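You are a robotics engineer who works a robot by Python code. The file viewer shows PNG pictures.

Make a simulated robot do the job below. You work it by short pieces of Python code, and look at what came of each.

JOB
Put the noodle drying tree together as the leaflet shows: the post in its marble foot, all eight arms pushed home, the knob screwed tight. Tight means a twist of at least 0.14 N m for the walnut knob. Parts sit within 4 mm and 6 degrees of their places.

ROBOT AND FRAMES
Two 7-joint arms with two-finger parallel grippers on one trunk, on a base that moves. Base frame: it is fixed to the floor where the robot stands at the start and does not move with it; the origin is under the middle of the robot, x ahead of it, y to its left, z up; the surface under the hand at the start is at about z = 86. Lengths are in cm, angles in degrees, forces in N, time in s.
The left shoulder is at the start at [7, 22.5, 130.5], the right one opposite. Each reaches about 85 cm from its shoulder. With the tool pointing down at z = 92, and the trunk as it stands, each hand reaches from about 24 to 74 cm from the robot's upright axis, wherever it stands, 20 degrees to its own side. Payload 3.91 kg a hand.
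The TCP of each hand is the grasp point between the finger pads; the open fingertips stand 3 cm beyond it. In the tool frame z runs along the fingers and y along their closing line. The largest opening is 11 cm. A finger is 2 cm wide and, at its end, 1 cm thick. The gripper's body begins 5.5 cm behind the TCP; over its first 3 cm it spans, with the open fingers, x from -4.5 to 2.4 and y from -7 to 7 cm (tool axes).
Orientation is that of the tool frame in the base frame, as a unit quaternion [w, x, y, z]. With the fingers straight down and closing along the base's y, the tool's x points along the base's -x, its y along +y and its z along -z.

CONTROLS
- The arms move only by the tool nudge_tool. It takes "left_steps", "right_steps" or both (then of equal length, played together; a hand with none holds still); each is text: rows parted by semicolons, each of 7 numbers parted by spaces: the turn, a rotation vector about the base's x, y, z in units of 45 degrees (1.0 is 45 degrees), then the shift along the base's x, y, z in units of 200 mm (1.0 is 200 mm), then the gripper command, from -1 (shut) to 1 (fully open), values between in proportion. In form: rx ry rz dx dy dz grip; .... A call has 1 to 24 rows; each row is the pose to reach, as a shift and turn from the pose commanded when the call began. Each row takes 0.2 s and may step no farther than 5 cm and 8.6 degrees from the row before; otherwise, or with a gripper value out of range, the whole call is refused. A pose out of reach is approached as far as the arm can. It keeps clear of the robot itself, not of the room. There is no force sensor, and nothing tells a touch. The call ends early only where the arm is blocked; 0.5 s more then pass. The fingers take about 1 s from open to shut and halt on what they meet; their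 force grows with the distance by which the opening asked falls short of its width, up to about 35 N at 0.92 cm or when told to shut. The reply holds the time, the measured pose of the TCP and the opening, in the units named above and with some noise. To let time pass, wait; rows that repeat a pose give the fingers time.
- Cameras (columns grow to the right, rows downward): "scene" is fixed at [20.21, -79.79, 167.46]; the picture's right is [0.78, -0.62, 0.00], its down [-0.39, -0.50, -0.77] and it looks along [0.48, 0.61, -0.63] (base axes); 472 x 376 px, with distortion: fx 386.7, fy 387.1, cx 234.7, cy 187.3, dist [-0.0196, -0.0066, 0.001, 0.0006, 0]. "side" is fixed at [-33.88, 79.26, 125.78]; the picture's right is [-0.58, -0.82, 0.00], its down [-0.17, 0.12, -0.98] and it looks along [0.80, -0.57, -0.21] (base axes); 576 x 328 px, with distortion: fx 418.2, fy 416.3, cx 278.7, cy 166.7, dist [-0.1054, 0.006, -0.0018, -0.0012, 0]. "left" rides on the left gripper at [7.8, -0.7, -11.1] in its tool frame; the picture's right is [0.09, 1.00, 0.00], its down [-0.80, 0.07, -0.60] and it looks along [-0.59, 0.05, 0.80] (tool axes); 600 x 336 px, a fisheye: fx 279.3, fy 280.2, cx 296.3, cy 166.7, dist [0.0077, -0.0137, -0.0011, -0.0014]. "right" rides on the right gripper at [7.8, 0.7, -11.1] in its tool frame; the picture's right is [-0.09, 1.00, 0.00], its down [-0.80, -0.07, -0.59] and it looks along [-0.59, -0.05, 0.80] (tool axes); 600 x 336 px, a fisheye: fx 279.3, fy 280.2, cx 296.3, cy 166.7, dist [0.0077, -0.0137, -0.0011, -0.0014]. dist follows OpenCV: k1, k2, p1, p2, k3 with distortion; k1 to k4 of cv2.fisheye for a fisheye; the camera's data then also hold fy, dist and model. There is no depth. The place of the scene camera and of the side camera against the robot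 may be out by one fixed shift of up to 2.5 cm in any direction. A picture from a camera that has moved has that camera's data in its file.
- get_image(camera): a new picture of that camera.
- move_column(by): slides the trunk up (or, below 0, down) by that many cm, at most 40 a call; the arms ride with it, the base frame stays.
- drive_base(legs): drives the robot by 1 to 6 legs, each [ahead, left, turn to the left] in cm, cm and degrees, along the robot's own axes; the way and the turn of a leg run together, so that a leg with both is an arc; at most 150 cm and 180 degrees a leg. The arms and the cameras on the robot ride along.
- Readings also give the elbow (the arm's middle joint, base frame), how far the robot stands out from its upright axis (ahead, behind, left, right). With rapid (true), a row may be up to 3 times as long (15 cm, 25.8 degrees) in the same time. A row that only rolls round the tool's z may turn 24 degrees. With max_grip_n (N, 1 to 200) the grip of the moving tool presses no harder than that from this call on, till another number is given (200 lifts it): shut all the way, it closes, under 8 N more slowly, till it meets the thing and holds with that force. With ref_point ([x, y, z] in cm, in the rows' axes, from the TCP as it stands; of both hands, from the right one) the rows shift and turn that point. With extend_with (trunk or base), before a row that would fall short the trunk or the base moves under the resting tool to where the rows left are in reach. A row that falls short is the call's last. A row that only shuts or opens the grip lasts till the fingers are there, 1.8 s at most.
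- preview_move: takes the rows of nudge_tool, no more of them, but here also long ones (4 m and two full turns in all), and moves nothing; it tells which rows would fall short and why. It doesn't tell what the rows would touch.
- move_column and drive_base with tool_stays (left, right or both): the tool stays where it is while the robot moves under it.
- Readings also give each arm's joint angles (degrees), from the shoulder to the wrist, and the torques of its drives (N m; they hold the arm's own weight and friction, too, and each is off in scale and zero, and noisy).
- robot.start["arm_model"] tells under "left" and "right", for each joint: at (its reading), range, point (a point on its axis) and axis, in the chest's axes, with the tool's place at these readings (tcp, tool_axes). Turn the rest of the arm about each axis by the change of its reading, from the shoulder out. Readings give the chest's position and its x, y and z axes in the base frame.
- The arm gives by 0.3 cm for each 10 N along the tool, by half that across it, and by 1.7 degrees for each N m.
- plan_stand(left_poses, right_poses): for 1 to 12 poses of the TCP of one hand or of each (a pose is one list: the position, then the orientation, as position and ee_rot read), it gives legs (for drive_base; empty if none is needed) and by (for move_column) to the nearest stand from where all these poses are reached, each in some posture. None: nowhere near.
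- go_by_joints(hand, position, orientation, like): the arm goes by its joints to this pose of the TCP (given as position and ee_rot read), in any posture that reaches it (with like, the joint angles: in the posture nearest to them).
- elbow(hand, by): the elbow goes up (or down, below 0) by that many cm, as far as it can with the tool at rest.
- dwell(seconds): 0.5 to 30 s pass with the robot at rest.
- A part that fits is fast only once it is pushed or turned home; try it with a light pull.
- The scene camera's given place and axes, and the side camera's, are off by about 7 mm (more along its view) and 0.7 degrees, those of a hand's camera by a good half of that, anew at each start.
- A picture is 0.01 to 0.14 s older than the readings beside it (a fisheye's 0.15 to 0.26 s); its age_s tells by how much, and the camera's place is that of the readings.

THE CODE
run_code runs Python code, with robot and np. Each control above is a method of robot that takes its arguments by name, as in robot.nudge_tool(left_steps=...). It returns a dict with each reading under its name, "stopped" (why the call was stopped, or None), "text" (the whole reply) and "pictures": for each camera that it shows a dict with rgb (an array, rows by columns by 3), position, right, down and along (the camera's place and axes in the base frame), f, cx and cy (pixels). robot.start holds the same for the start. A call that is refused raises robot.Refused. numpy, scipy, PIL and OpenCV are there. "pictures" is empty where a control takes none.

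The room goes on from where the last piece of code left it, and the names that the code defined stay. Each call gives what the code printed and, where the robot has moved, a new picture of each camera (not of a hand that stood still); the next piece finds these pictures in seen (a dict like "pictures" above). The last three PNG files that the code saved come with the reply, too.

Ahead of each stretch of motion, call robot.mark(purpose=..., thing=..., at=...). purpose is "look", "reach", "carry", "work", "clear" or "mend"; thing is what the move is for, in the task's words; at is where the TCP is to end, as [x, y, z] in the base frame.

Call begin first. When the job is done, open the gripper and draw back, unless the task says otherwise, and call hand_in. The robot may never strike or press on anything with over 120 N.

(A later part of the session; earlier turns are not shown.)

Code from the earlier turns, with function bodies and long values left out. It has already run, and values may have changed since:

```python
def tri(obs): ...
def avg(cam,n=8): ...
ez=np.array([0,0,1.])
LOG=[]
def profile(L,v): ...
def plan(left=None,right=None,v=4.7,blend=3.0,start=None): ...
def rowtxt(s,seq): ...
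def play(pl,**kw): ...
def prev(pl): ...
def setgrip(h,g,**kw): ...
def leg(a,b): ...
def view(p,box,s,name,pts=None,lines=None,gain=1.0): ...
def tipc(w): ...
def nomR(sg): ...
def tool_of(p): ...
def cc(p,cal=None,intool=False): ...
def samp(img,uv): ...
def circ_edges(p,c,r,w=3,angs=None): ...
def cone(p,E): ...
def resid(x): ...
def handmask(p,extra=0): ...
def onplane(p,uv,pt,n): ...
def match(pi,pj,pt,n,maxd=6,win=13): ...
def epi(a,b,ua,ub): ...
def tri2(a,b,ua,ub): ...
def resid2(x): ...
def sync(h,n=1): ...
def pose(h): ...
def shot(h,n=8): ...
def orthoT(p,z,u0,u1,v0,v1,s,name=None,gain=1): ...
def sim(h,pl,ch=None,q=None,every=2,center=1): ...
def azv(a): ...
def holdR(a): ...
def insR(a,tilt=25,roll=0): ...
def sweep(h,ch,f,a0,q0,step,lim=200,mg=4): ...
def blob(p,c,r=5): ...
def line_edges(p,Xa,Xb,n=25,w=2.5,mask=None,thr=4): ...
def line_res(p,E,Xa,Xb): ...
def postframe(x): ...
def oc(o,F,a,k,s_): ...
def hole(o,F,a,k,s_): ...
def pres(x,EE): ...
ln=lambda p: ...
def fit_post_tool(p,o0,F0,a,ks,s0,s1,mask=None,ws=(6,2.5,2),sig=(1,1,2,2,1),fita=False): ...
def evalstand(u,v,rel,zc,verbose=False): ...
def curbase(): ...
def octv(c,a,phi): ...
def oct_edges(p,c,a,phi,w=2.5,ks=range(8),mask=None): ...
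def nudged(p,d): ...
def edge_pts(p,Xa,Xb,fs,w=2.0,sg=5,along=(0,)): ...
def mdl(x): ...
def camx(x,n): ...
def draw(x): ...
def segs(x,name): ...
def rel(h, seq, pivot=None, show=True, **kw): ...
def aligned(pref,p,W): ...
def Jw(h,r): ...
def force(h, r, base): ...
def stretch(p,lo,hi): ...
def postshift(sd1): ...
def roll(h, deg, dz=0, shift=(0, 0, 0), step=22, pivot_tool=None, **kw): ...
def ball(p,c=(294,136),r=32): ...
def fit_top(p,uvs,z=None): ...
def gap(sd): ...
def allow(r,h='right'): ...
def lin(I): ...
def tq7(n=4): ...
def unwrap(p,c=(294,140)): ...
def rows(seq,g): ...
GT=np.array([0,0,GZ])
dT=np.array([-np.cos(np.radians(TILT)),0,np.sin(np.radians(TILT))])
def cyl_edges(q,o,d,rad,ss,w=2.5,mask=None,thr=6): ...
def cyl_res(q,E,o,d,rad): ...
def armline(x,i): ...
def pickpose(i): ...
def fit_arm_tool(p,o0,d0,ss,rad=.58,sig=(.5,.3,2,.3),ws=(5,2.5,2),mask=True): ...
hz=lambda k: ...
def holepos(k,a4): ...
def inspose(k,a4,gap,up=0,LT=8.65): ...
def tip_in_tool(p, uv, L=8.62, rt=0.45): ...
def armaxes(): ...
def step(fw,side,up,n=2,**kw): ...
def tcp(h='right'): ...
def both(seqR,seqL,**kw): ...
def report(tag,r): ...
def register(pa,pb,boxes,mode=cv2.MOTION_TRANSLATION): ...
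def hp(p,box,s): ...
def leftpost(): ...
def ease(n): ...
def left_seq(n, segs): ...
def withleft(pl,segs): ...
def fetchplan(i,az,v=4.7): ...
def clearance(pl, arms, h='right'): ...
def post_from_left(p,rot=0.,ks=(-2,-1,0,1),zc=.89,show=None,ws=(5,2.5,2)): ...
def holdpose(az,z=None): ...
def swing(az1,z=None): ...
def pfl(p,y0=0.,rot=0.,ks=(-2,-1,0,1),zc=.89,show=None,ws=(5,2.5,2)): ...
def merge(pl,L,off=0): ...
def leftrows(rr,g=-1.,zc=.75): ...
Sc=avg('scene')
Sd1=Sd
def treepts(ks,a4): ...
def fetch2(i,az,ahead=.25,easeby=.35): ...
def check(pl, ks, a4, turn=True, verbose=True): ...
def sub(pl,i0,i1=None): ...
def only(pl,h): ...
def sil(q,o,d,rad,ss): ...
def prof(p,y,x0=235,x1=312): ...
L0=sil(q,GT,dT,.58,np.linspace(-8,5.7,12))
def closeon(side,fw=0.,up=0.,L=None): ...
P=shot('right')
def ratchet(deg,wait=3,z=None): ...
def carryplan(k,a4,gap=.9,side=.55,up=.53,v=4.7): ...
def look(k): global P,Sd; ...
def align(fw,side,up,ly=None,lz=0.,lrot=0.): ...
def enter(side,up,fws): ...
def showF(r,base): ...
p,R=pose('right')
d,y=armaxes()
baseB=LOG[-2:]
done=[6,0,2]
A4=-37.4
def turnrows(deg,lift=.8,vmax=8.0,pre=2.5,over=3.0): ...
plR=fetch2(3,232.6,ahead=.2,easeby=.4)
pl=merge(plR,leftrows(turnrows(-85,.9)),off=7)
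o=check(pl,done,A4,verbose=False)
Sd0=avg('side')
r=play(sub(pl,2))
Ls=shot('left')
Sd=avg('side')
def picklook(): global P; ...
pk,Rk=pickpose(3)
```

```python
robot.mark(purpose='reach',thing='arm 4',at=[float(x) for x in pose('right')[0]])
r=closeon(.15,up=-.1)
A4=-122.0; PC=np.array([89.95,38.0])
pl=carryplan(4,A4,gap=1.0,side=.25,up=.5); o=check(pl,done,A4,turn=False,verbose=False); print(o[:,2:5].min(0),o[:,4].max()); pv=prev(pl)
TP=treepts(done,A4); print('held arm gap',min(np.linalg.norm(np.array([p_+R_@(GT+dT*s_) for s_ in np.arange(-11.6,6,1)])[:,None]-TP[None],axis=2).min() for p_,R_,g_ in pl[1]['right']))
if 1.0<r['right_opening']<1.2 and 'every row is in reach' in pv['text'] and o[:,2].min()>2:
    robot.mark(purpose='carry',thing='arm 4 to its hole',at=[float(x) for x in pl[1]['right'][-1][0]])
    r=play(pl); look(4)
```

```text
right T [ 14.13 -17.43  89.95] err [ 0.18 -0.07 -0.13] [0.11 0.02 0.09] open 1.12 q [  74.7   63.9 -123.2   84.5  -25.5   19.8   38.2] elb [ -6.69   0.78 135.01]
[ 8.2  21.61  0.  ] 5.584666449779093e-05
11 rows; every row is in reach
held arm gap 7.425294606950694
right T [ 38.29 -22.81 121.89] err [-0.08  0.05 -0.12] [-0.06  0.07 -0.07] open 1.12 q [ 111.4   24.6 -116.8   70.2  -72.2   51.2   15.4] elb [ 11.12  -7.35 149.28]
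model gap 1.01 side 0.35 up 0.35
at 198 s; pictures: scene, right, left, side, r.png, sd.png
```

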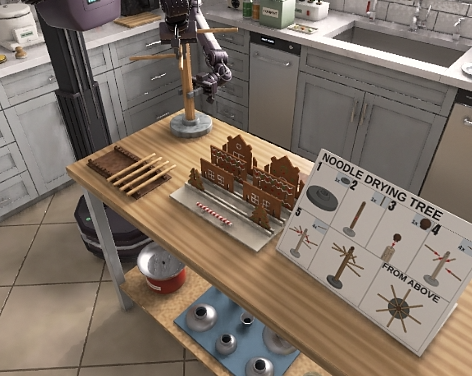

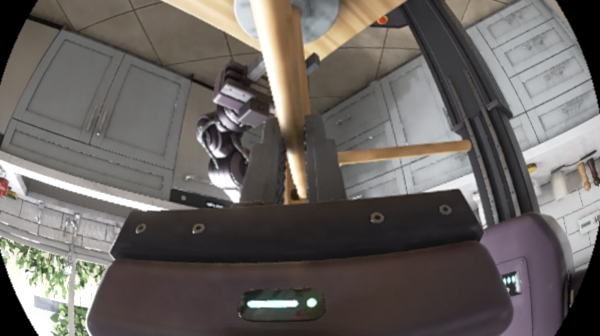

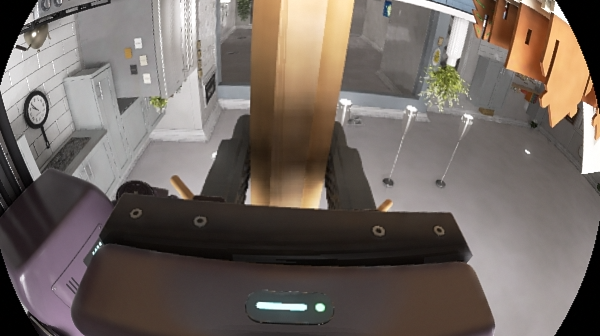

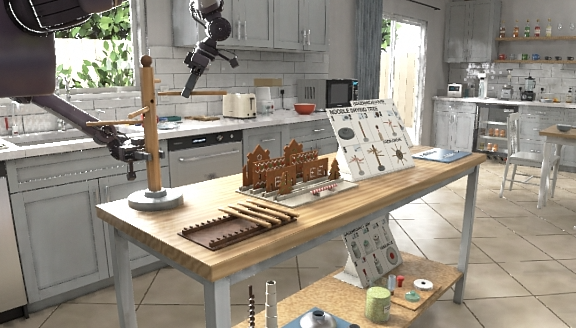

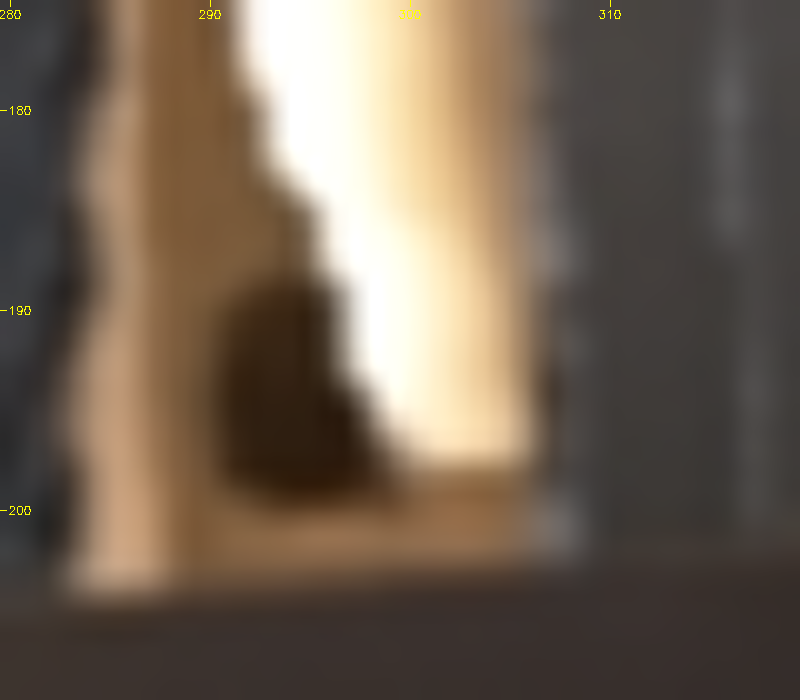

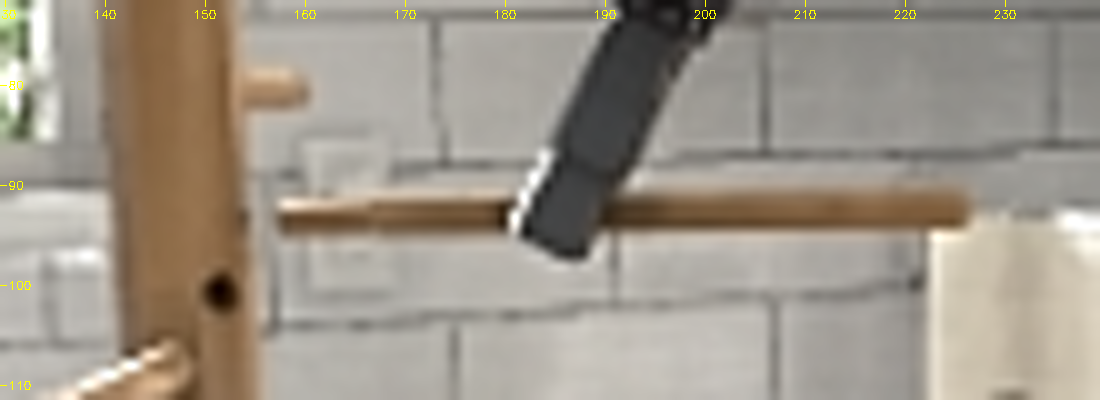

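```python
p,R=pose('right'); d,y=armaxes()
robot.mark(purpose='carry',thing='arm 4 into its hole',at=[float(x) for x in p+d*4.0-y*.68-ez*.24])
r=align(.7,-.68,-.24); baseA=LOG[-2:]; look(4)
```

```text
right T [ 39.18 -22.73 121.65] err [-0.09  0.01  0.  ] [ 0.06 -0.03  0.03] open 1.12 q [ 110.8   23.3 -116.5   69.2  -71.8   51.1   16. ] elb [ 11.53  -7.55 149.17]
model gap 0.36 side -0.26 up 0.15
at 199 s; pictures: scene, right, left, side, r.png, sd.png
```

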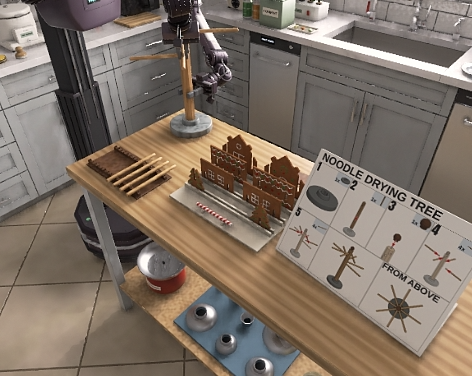

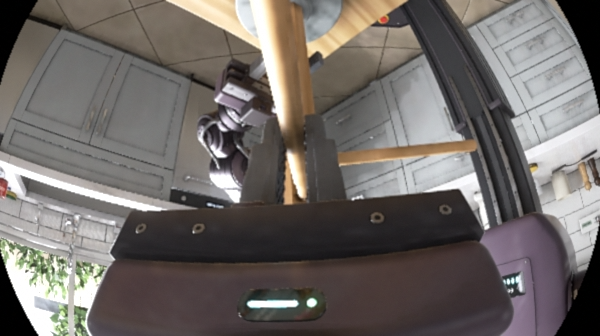

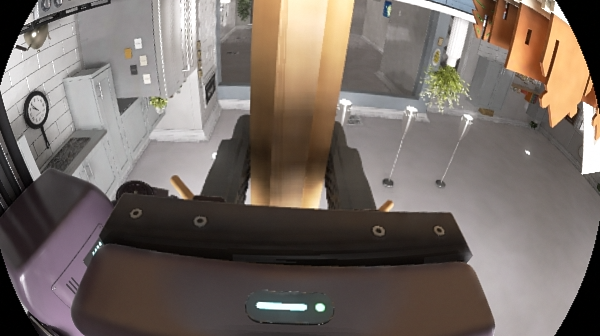

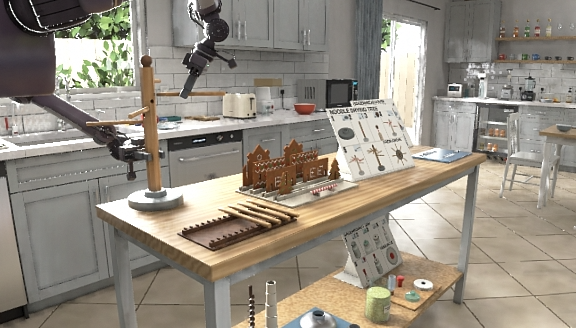

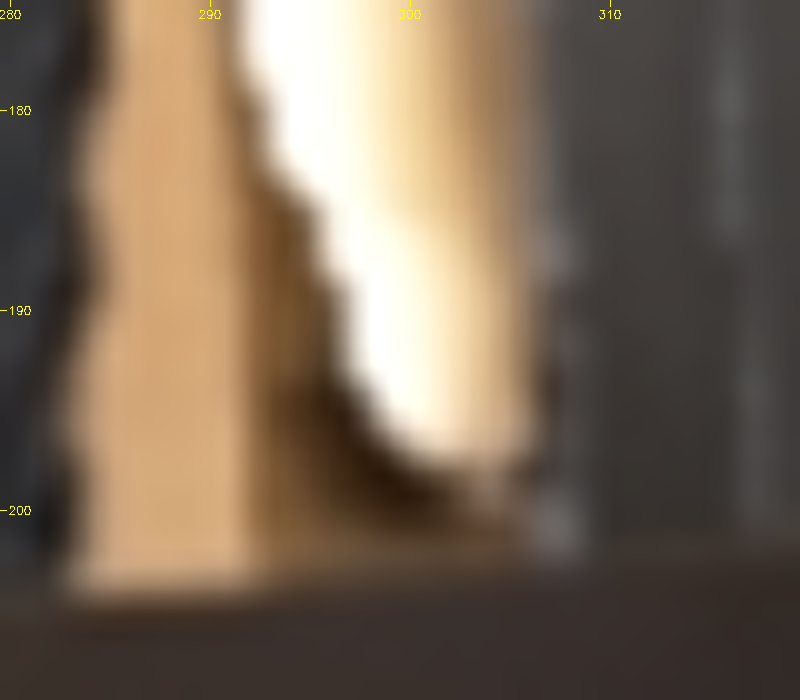

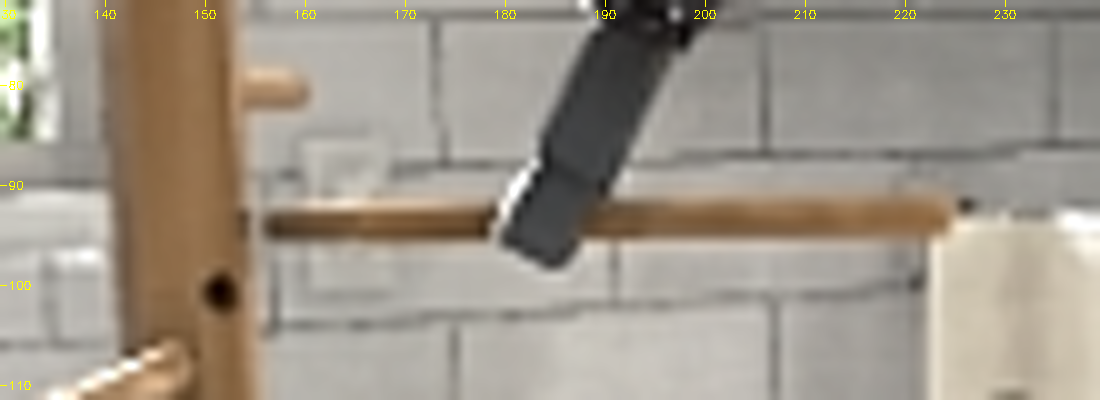

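```python
r=align(.4,-.29,.02); baseA=LOG[-2:]; look(4)
```

```text
right T [ 39.68 -22.64 121.69] err [0.02 0.   0.02] [-0.07  0.08  0.03] open 1.12 q [ 110.6   22.9 -116.1   69.1  -71.8   50.9   16.5] elb [ 11.65  -7.5  149.21]
model gap -0.07 side -0.56 up 0.19
at 199 s; pictures: scene, right, side, r.png, sd.png
```

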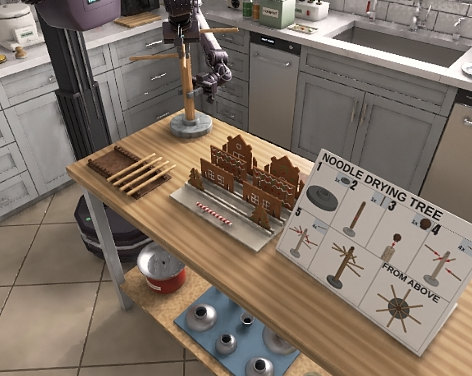

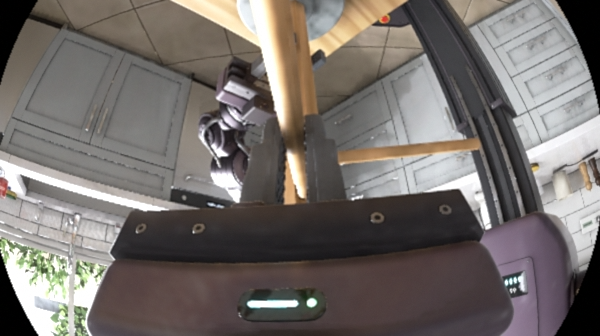

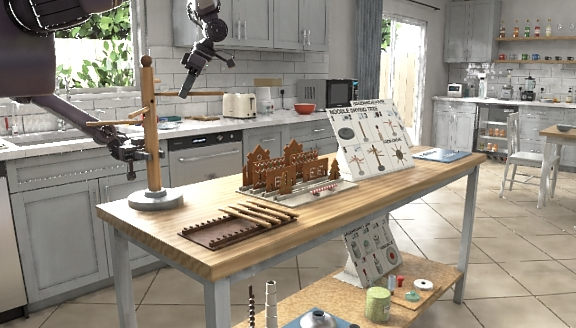

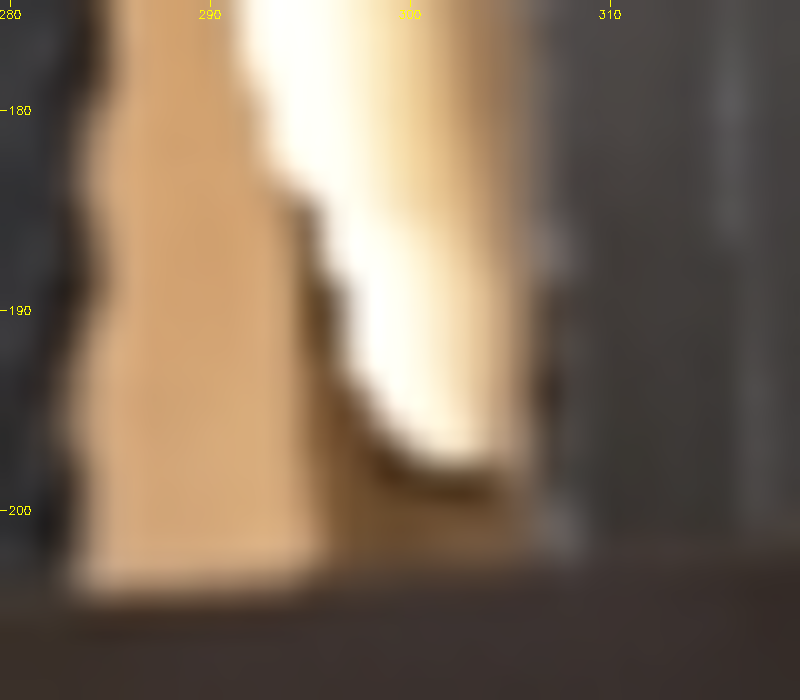

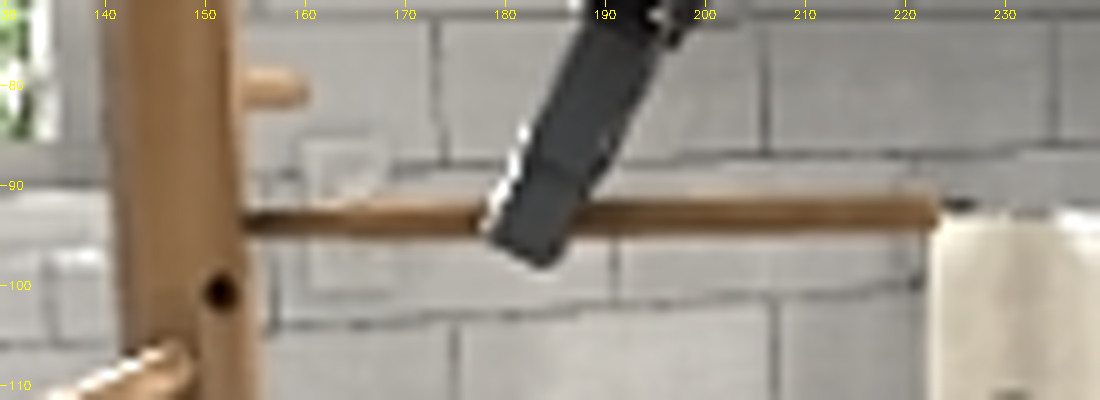

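```python
def insert(k,name,gap,side=-.04,up=0.):
    global Sd0,baseB
    Sd0=avg('side'); base=LOG[-2:]; r=enter(side,up,[gap+.15,gap+.75]); f=showF(r,base)
    kn=register(Sd0,avg('side'),[(140,52,156,72)])[:,2]; print('knob',kn)
    if f<3.2 and abs(kn[0])<.6:
        p,R=pose('right'); d,y=armaxes(); robot.mark(purpose='work',thing='push %s home'%name,at=[float(x) for x in p+d*2.3])
        baseB=LOG[-2:]; r=enter(0,0,[1.,1.9,2.35,2.65]); f=showF(r,baseB)
    look(k); print('knob',register(Sd0,Sd,[(140,52,156,72)])[:,2]); return r
r=insert(4,'arm 4',.2)
```

```text
right moved [0.55 0.74 0.13] [-0.24  0.18 -0.01] asked [0.54 0.78 0.  ] pos [84.85, 28.85, 121.86] open 1.12 tq [20.59, 0.34, 7.8, -3.26, 0.57, 0.81, 0.07] None
F fw,side,up 2.3 -0.8 2.4 [ 0.03  0.08 -0.04]
knob [-1.33 -0.06]
model gap -0.99 side -0.58 up 0.27
knob [-1.32 -0.06]
at 200 s; pictures: scene, right, side, r.png, sd.png
```

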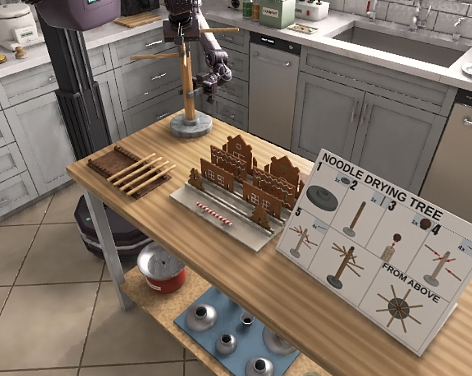

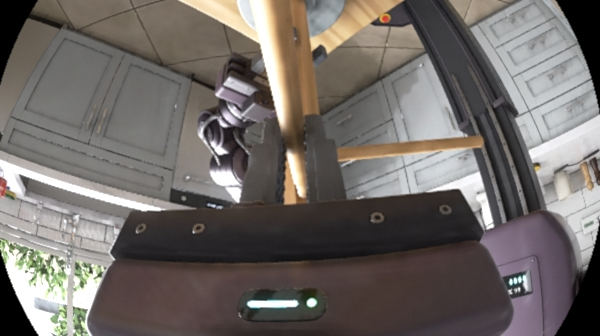

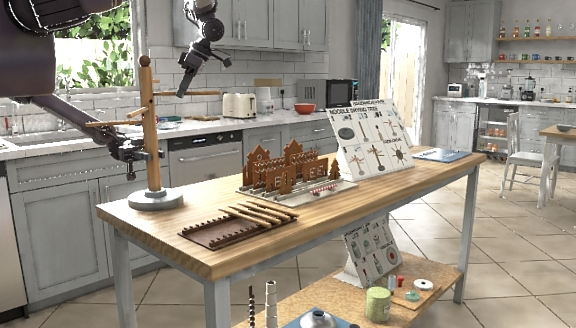

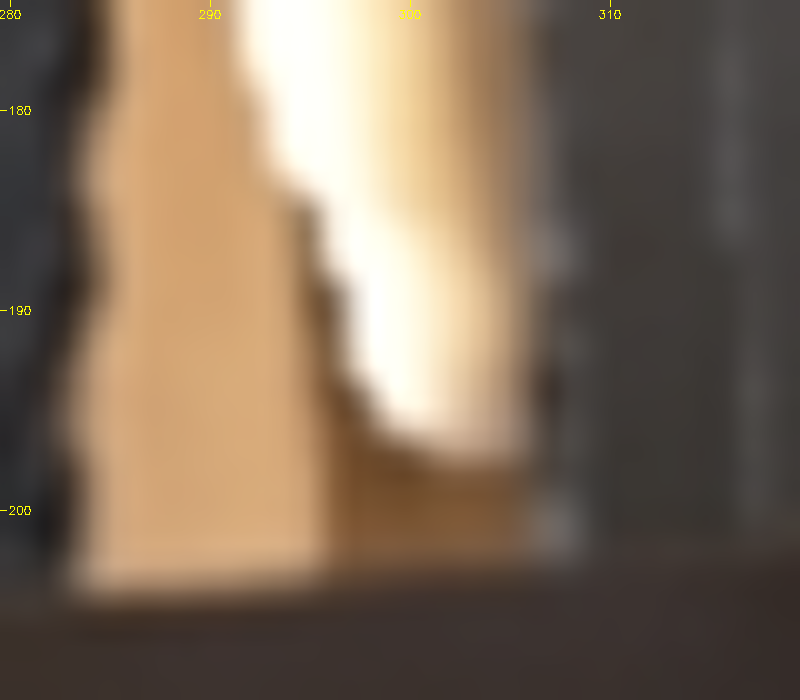

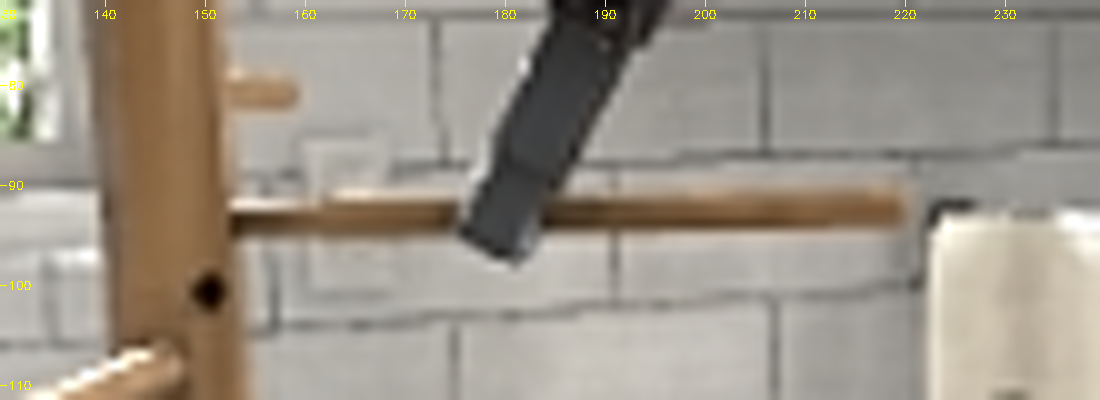

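```python
p,R=pose('right'); d,y=armaxes(); robot.mark(purpose='work',thing='push arm 4 home',at=[float(x) for x in p+d*2.4])
r=enter(0.02,-.12,[.3,1.0]); f=showF(r,baseA); kn=register(Sd0,avg('side'),[(140,52,156,72)])[:,2]; print('knob',kn)
if f<4 and kn[0]>-2:
    r=enter(0,0,[.8,1.3,1.6]); f=showF(r,baseA)
look(4); print('knob',register(Sd0,Sd,[(140,52,156,72)])[:,2])
```

```text
right moved [ 0.78  0.95 -0.07] [ 0.19 -0.27 -0.07] asked [ 0.51  0.86 -0.12] pos [85.43, 29.81, 121.71] open 1.12 tq [21.21, 0.51, 7.61, -3.24, 0.32, 0.43, 0.08] None
F fw,side,up 1.7 0.0 3.2 [-0.3   0.28 -0.05]
knob [-0.43 -0.02]
right moved [0.55 1.16 0.03] [-0.11  0.17 -0.04] asked [0.85 1.36 0.  ] pos [86.28, 30.87, 121.68] open 1.12 tq [19.92, -0.74, 8.18, -1.22, 0.6, 1.0, 0.05] None
F fw,side,up 6.5 1.2 1.3 [-0.41  0.08 -0.13]
model gap -3.47 side -0.66 up 0.18
knob [-1.34 -0.06]
at 202 s; pictures: scene, right, side, r.png, sd.png
```

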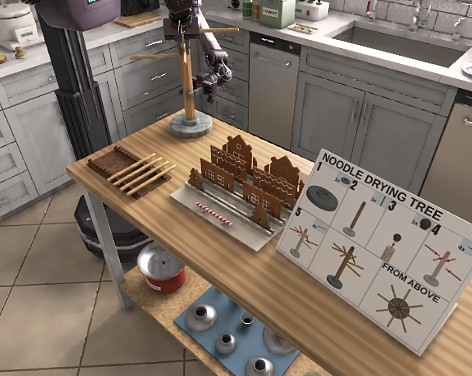

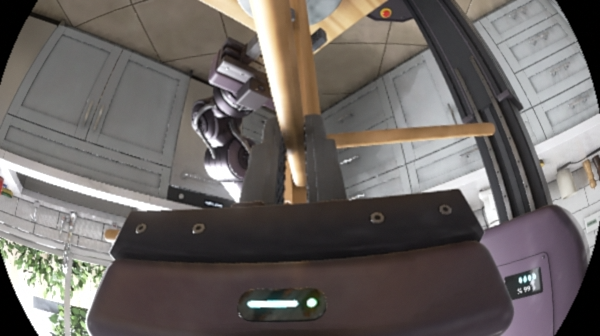

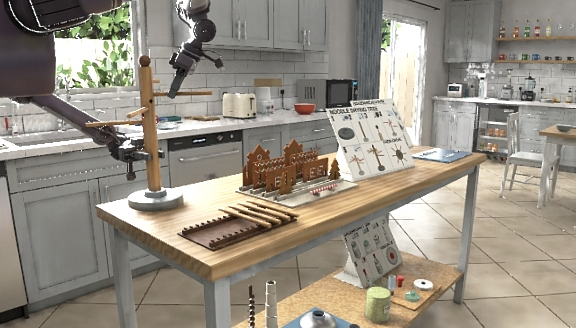

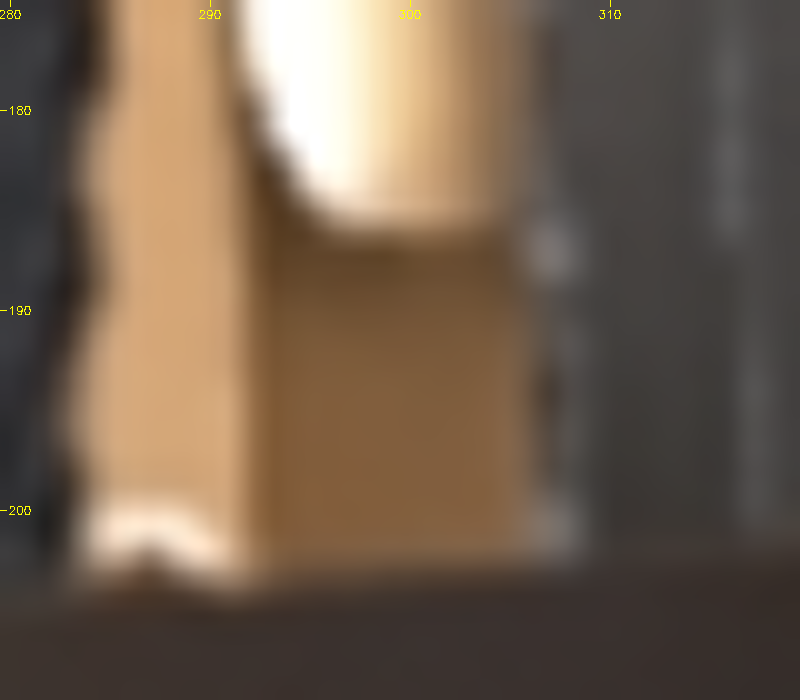

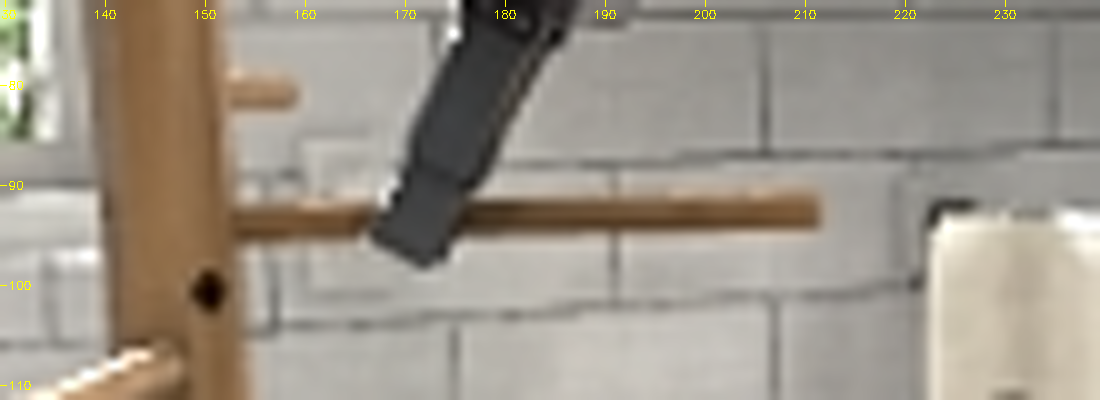

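```python
done=[6,0,2,4]; PC=np.array([90.3,37.95])
plR=fetch2(4,238,ahead=.2,easeby=.45); o=check(plR,done,A4,verbose=False); print(o[:,2]); pv=prev(plR)
if 'every row is in reach' in pv['text'] and o[2:,2].min()>1:
    robot.mark(purpose='clear',thing='arm 4',at=[float(x) for x in plR[1]['right'][1][0]])
    r=play(sub(plR,0,2))
    robot.mark(purpose='reach',thing='arm 5',at=[float(x) for x in plR[1]['right'][-1][0]])
    r=play(sub(plR,2)); picklook(); pk,Rk=pickpose(4); print(tcp('right')-pk)
```

```text
[-0.4  0.4  1.1  2.5  2.4  3.3  6.   8.7 10.6 12.4 14.1 16.9 20.4 24.1 26.5 26.5 26.5]
17 rows; every row is in reach
right T [ 41.98 -20.43 121.83] err [ 0.08 -0.07  0.1 ] [ 0.36 -0.39  0.05] open 2.69 q [ 109.5   23.5 -111.5   73.8  -71.    47.4   22.1] elb [ 11.79  -7.6  148.66]
right T [ 13.76 -20.96  90.36] err [-0.24 -0.09  0.23] [ 0.1  -0.5  -0.11] open 2.69 q [  75.5   59.9 -122.6   76.8  -26.9   25.2   38.5] elb [ -5.47  -0.4  134.59]
5 [(240, 30), (249, 58), (253, 12), (283, 12), (288, 34), (292, 38), (302, 23)] ref (249, 289)
60 [(263, 36), (286, 11), (290, 18)] ref (263, 297)
100 [(274, 14), (281, 17), (291, 17), (295, 24)] ref (273, 300)
[-0.21 -0.06  0.22]
at 207 s; pictures: scene, right, left, side, r.png
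```

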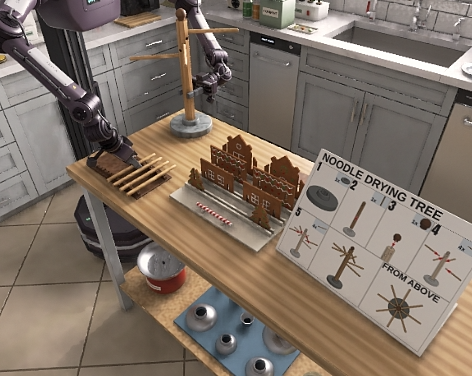

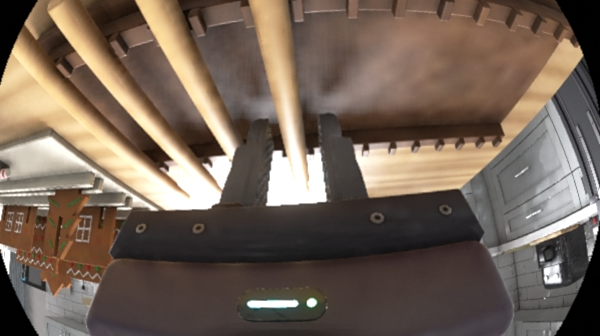

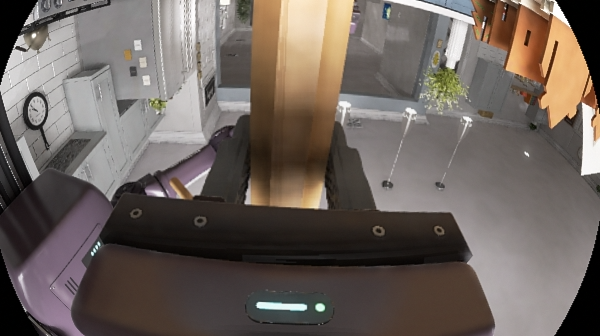

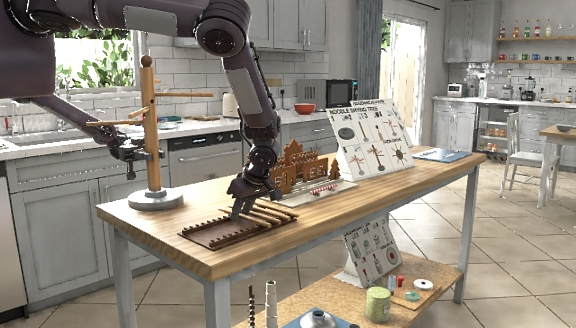

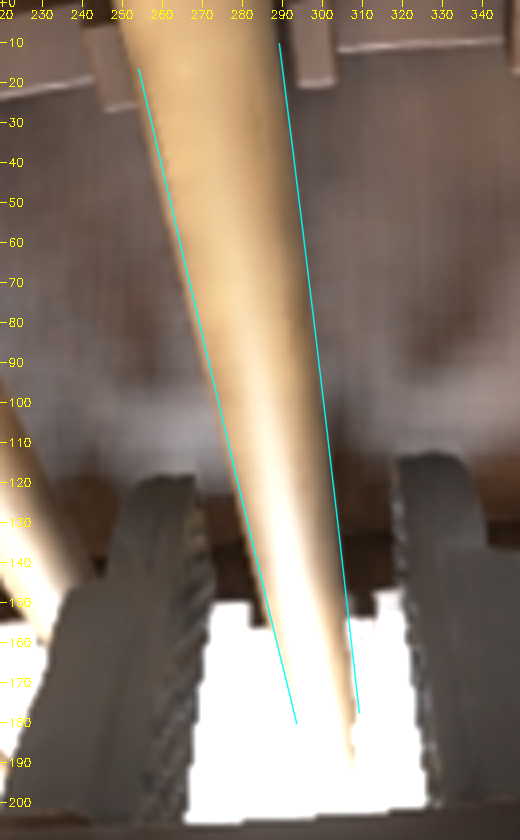

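```python
def pickcarry(name,k,side,fw,up,left=None,v=4.7,gap=1.1,cs=.25,cu=.45):
    global r,pl
    robot.mark(purpose='reach',thing=name,at=[float(x) for x in pose('right')[0]])
    r=closeon(side,fw=fw,up=up)
    pl=carryplan(k,A4,gap=gap,side=cs,up=cu,v=v)
    if left is not None: pl=merge(pl,left())
    o=check(pl,done,A4,turn=False,verbose=False); print(len(o),'gaps',o[:,2:].min(0).round(1),'ik',o[:,4].max().round(2)); pv=prev(pl)
    TP=treepts(done,A4); hg=min(np.linalg.norm(np.array([p_+R_@(GT+dT*s_) for s_ in np.arange(-11.6,6,1)])[:,None]-TP[None],axis=2).min() for p_,R_,g_ in pl[1]['right']); print('held arm gap',hg)
    if 1.0<r['right_opening']<1.2 and 'every row is in reach' in pv['text'] and o[:,2].min()>2 and hg>3:
        robot.mark(purpose='carry',thing=name+' to its hole'+(' (left hand takes a new hold)' if left else ''),at=[float(x) for x in pl[1]['right'][-1][0]])
        r=play(pl); look(k)
pickcarry('arm 5',3,0.,.2,-.25)
```

```text
right T [ 14.07 -20.86  90.04] err [ 0.09  0.12 -0.07] [0.12 0.04 0.06] open 1.12 q [  75.1   59.6 -122.4   76.7  -26.6   25.    38.7] elb [ -4.88  -0.67 134.43]
10 gaps [ 5.7 18.3  0. ] ik 0.0
10 rows; every row is in reach
held arm gap 4.853067272700299
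right T [ 34.77 -14.31 119.91] err [ 0.06 -0.09 -0.04] [-0.48  0.03  0.15] open 1.12 q [ 107.2   56.9 -103.9  116.9  -58.7   15.7   77. ] elb [ -3.98  -2.1  144.67]
model gap 1.10 side 0.25 up 0.33
at 211 s; pictures: scene, right, left, side, r.png, sd.png
```

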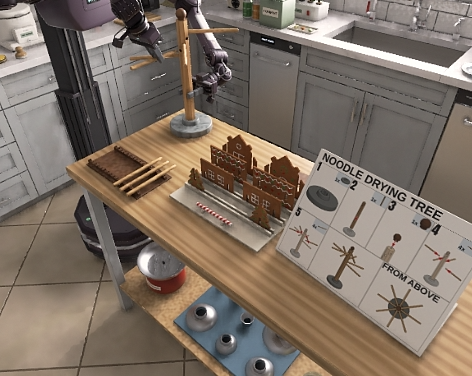

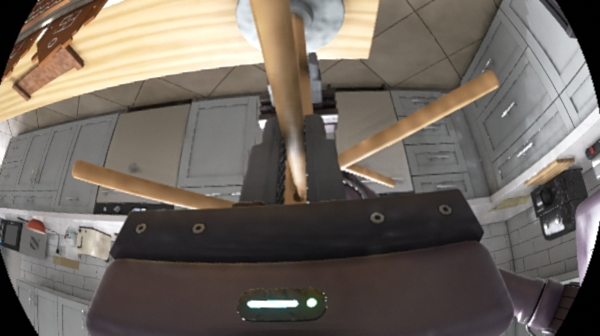

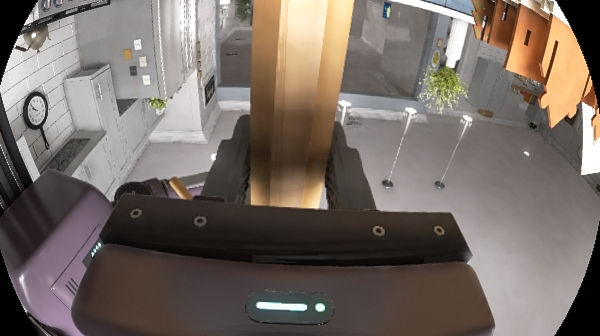

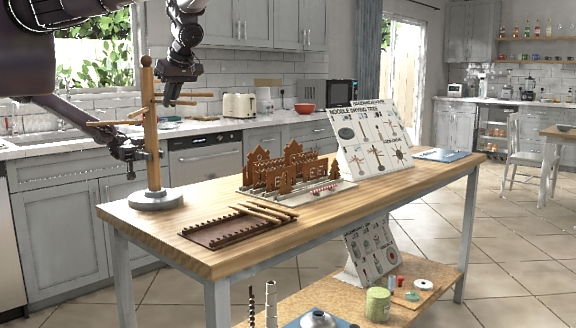

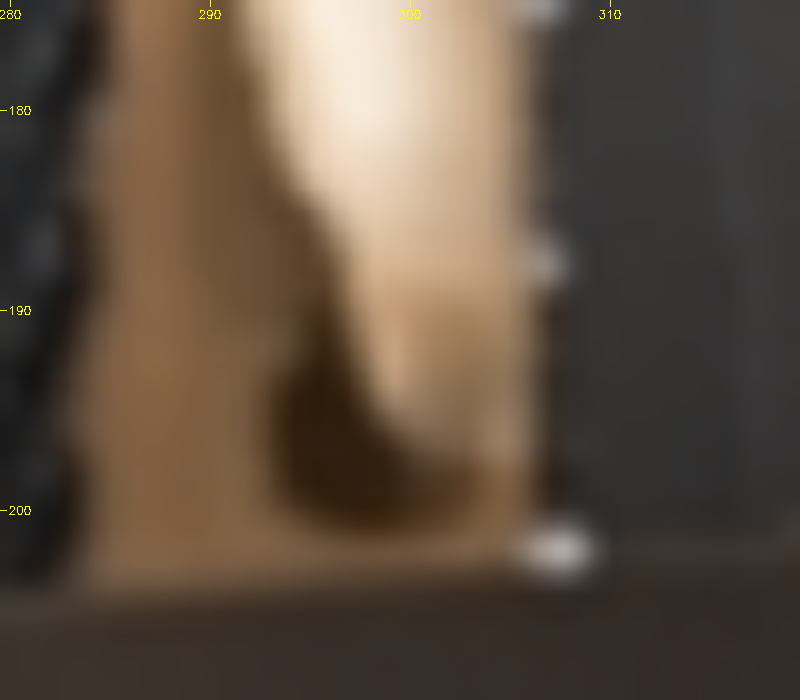

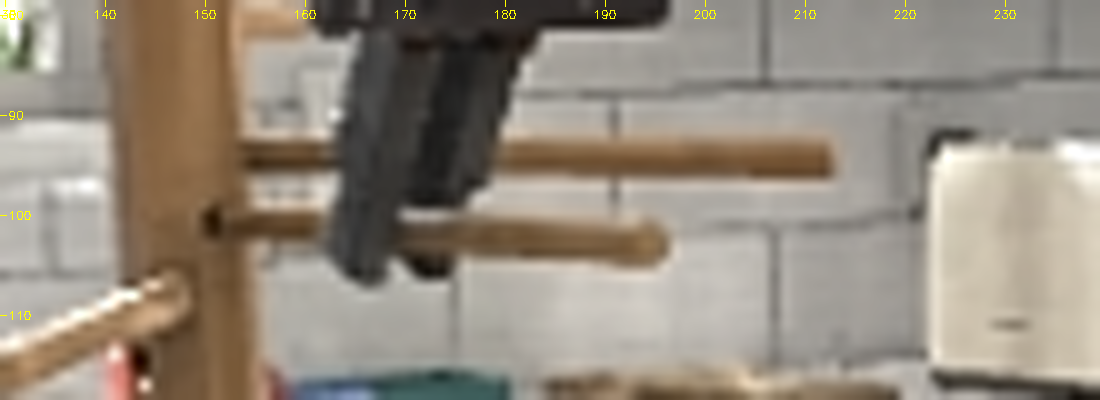

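```python
def scv(k,gain=1.):
    global Sc
    Sc=avg('scene',12); y0=int(round(47-(hz(k)-117.65)*2.05)); view(Sc,(125,max(0,y0-22),205,y0+25),12,'sc.png',gain=gain)
scv(3)
```

```text
at 211 s; pictures: sc.png
```

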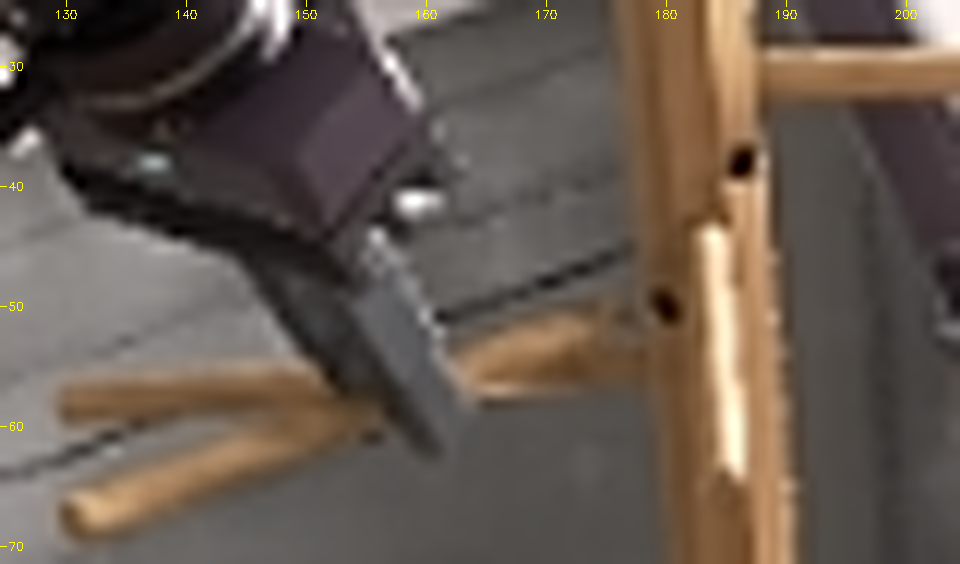

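```python
Hh,e1=tri([(Sd,(151.3,100.6)),(Sc,(180,49.8))]); Tl,e2=tri([(Sd,(194.2,103.0)),(Sc,(131.2,67.4))]); d,y=armaxes()
print(Hh,e1,Tl,e2,'along',(Hh-Tl)@d,'side',(Hh-Tl)@y,'up',(Hh-Tl)[2])
view(Sd,(140,90,200,112),18,'sd.png')
```

```text
[ 89.44  38.13 119.05] [0.06, 0.06] [ 68.45  33.74 119.25] [0.18, 0.18] along 21.444382959133986 side -0.4972525690822236 up -0.19885166799838316
at 211 s; pictures: sd.png
```

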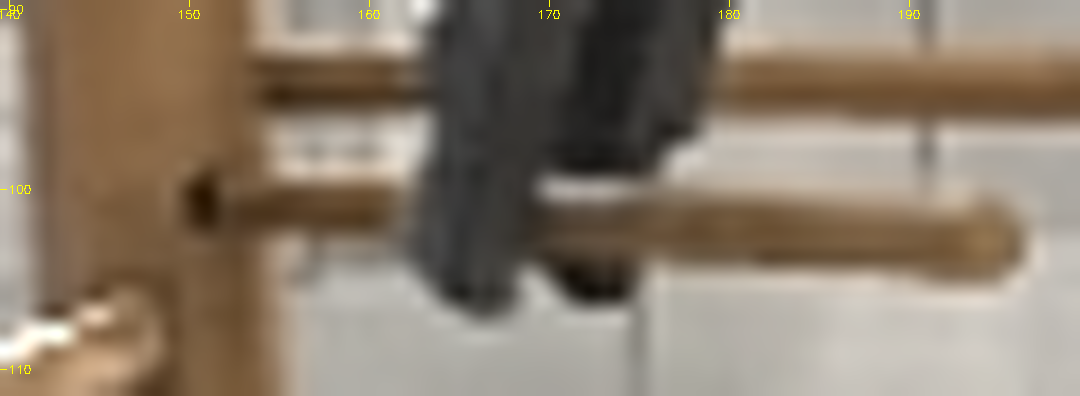

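```python
p,R=pose('right'); d,y=armaxes()
robot.mark(purpose='carry',thing='arm 5 into its hole',at=[float(x) for x in p+d*4.1-y*.44-ez*.14])
r=align(.85,-.44,-.14); baseA=LOG[-2:]; look(3); scv(3)
```

```text
right T [ 35.53 -14.74 119.78] err [-0.1  -0.05  0.01] [ 0.   -0.04 -0.16] open 1.12 q [ 106.7   55.3 -103.7  115.5  -58.4   15.5   77.3] elb [ -3.23  -2.35 144.84]
model gap 0.29 side -0.24 up 0.25
at 211 s; pictures: scene, right, left, side, r.png, sd.png, sc.png
```

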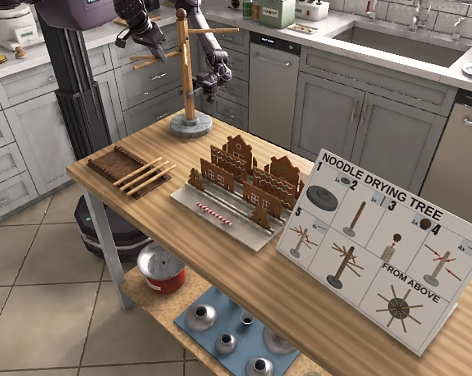

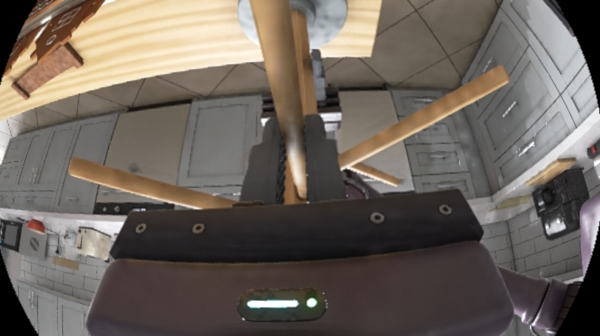

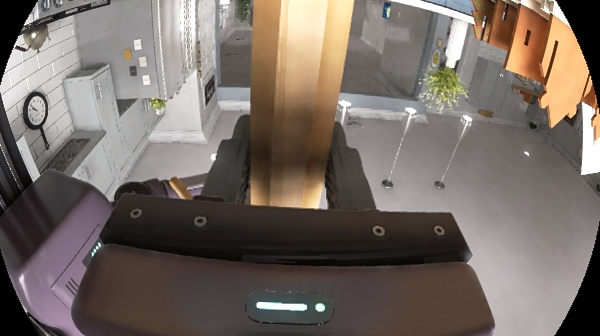

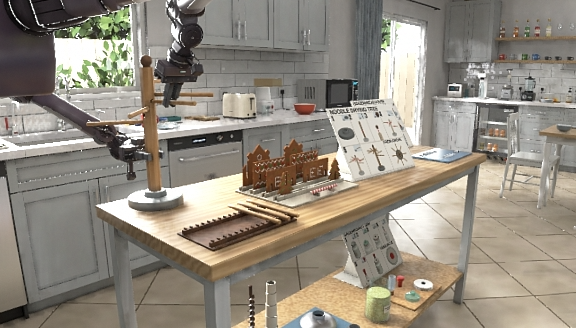

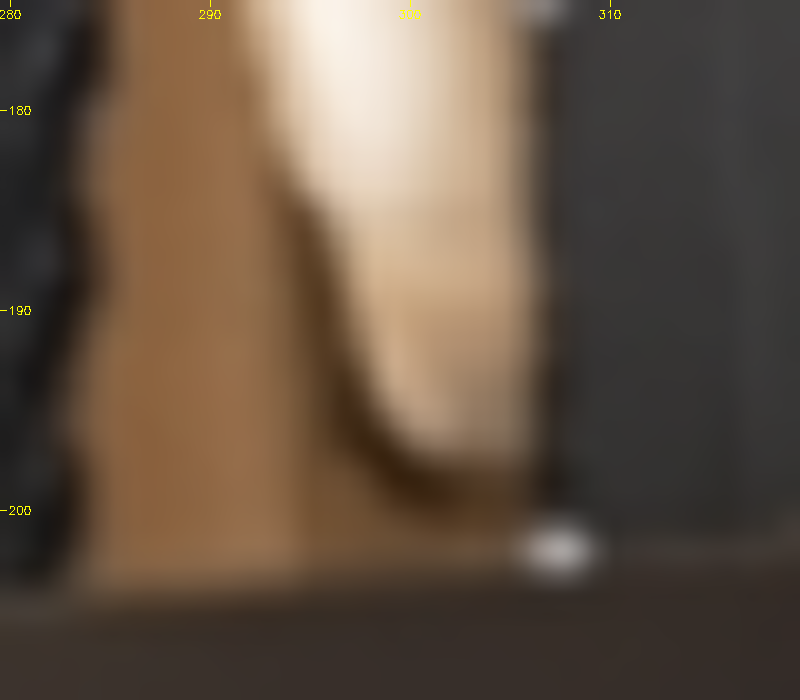

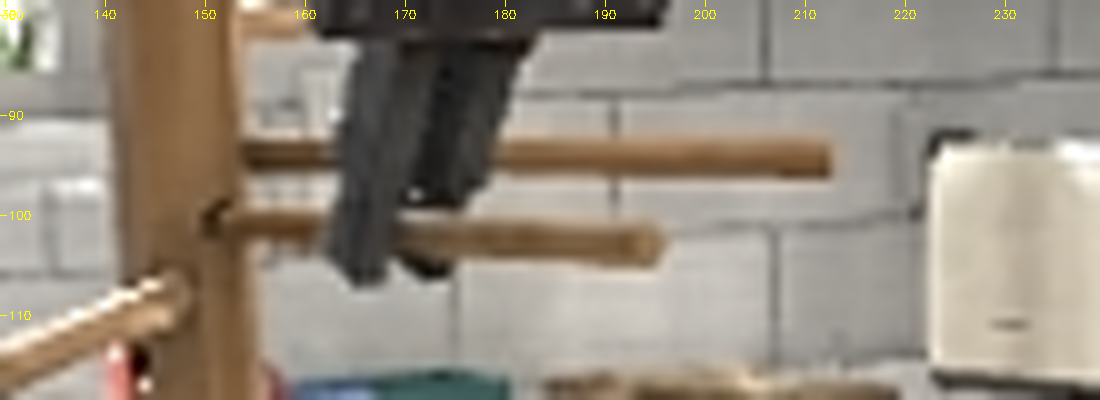

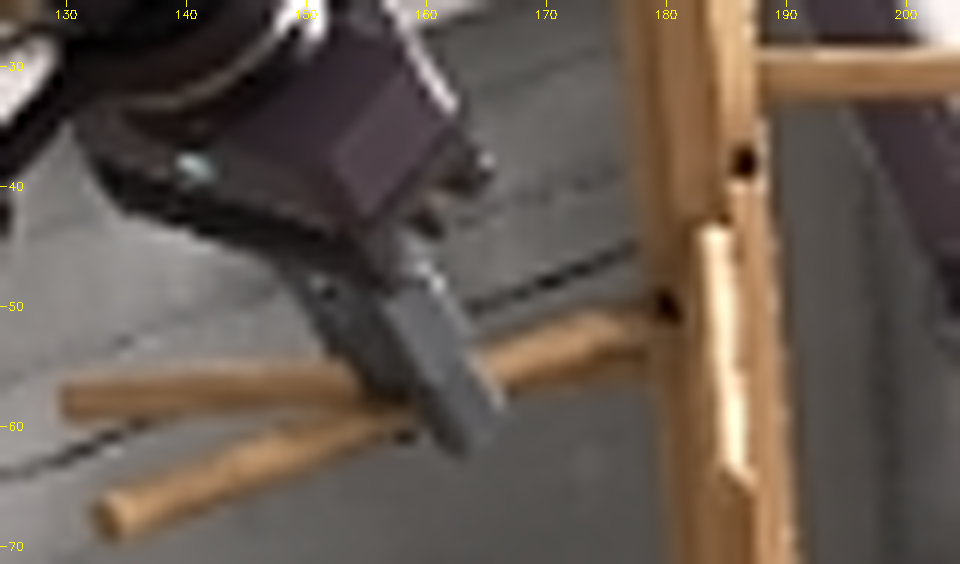

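```python
def insert(k,name,gap,side=-.04,up=0.):
    global Sd0,baseB
    Sd0=avg('side'); base=LOG[-2:]; r=enter(side,up,[max(gap-.25,.1),gap+.2,gap+.8]); f=showF(r,base)
    kn=register(Sd0,avg('side'),[(140,52,156,72)])[:,2]; print('knob',kn)
    if f<3.2 and abs(kn[0])<.6:
        p,R=pose('right'); d,y=armaxes(); robot.mark(purpose='work',thing='push %s home'%name,at=[float(x) for x in p+d*2.3])
        baseB=LOG[-2:]; r=enter(0,0,[1.,1.9,2.35,2.6]); f=showF(r,baseB)
    look(k); scv(k); print('knob',register(Sd0,Sd,[(140,52,156,72)])[:,2]); return r
r=insert(3,'arm 5',.45,side=-.14,up=-.02)
```

```text
right moved [ 1.21  0.33 -0.1 ] [ 0.03 -0.01  0.15] asked [ 1.25  0.14 -0.02] pos [80.09, 35.3, 119.63] open 1.12 tq [13.54, 0.93, 8.73, -1.11, 1.01, -0.02, -0.1] None
F fw,side,up -2.3 2.9 2.1 [-0.46 -0.37 -0.18]
knob [-0.15 -0.07]
right moved [ 2.46  0.54 -0.08] [-0.06  0.11 -0.15] asked [2.53 0.59 0.  ] pos [82.65, 35.83, 119.69] open 1.12 tq [14.48, -2.12, 8.67, -1.23, 1.72, 0.23, 0.13] None
F fw,side,up 5.6 0.3 -0.2 [ 0.06  0.51 -0.12]
model gap -3.49 side -0.33 up 0.11
knob [-1.61 -0.45]
at 213 s; pictures: scene, right, left, side, r.png, sd.png, sc.png
```

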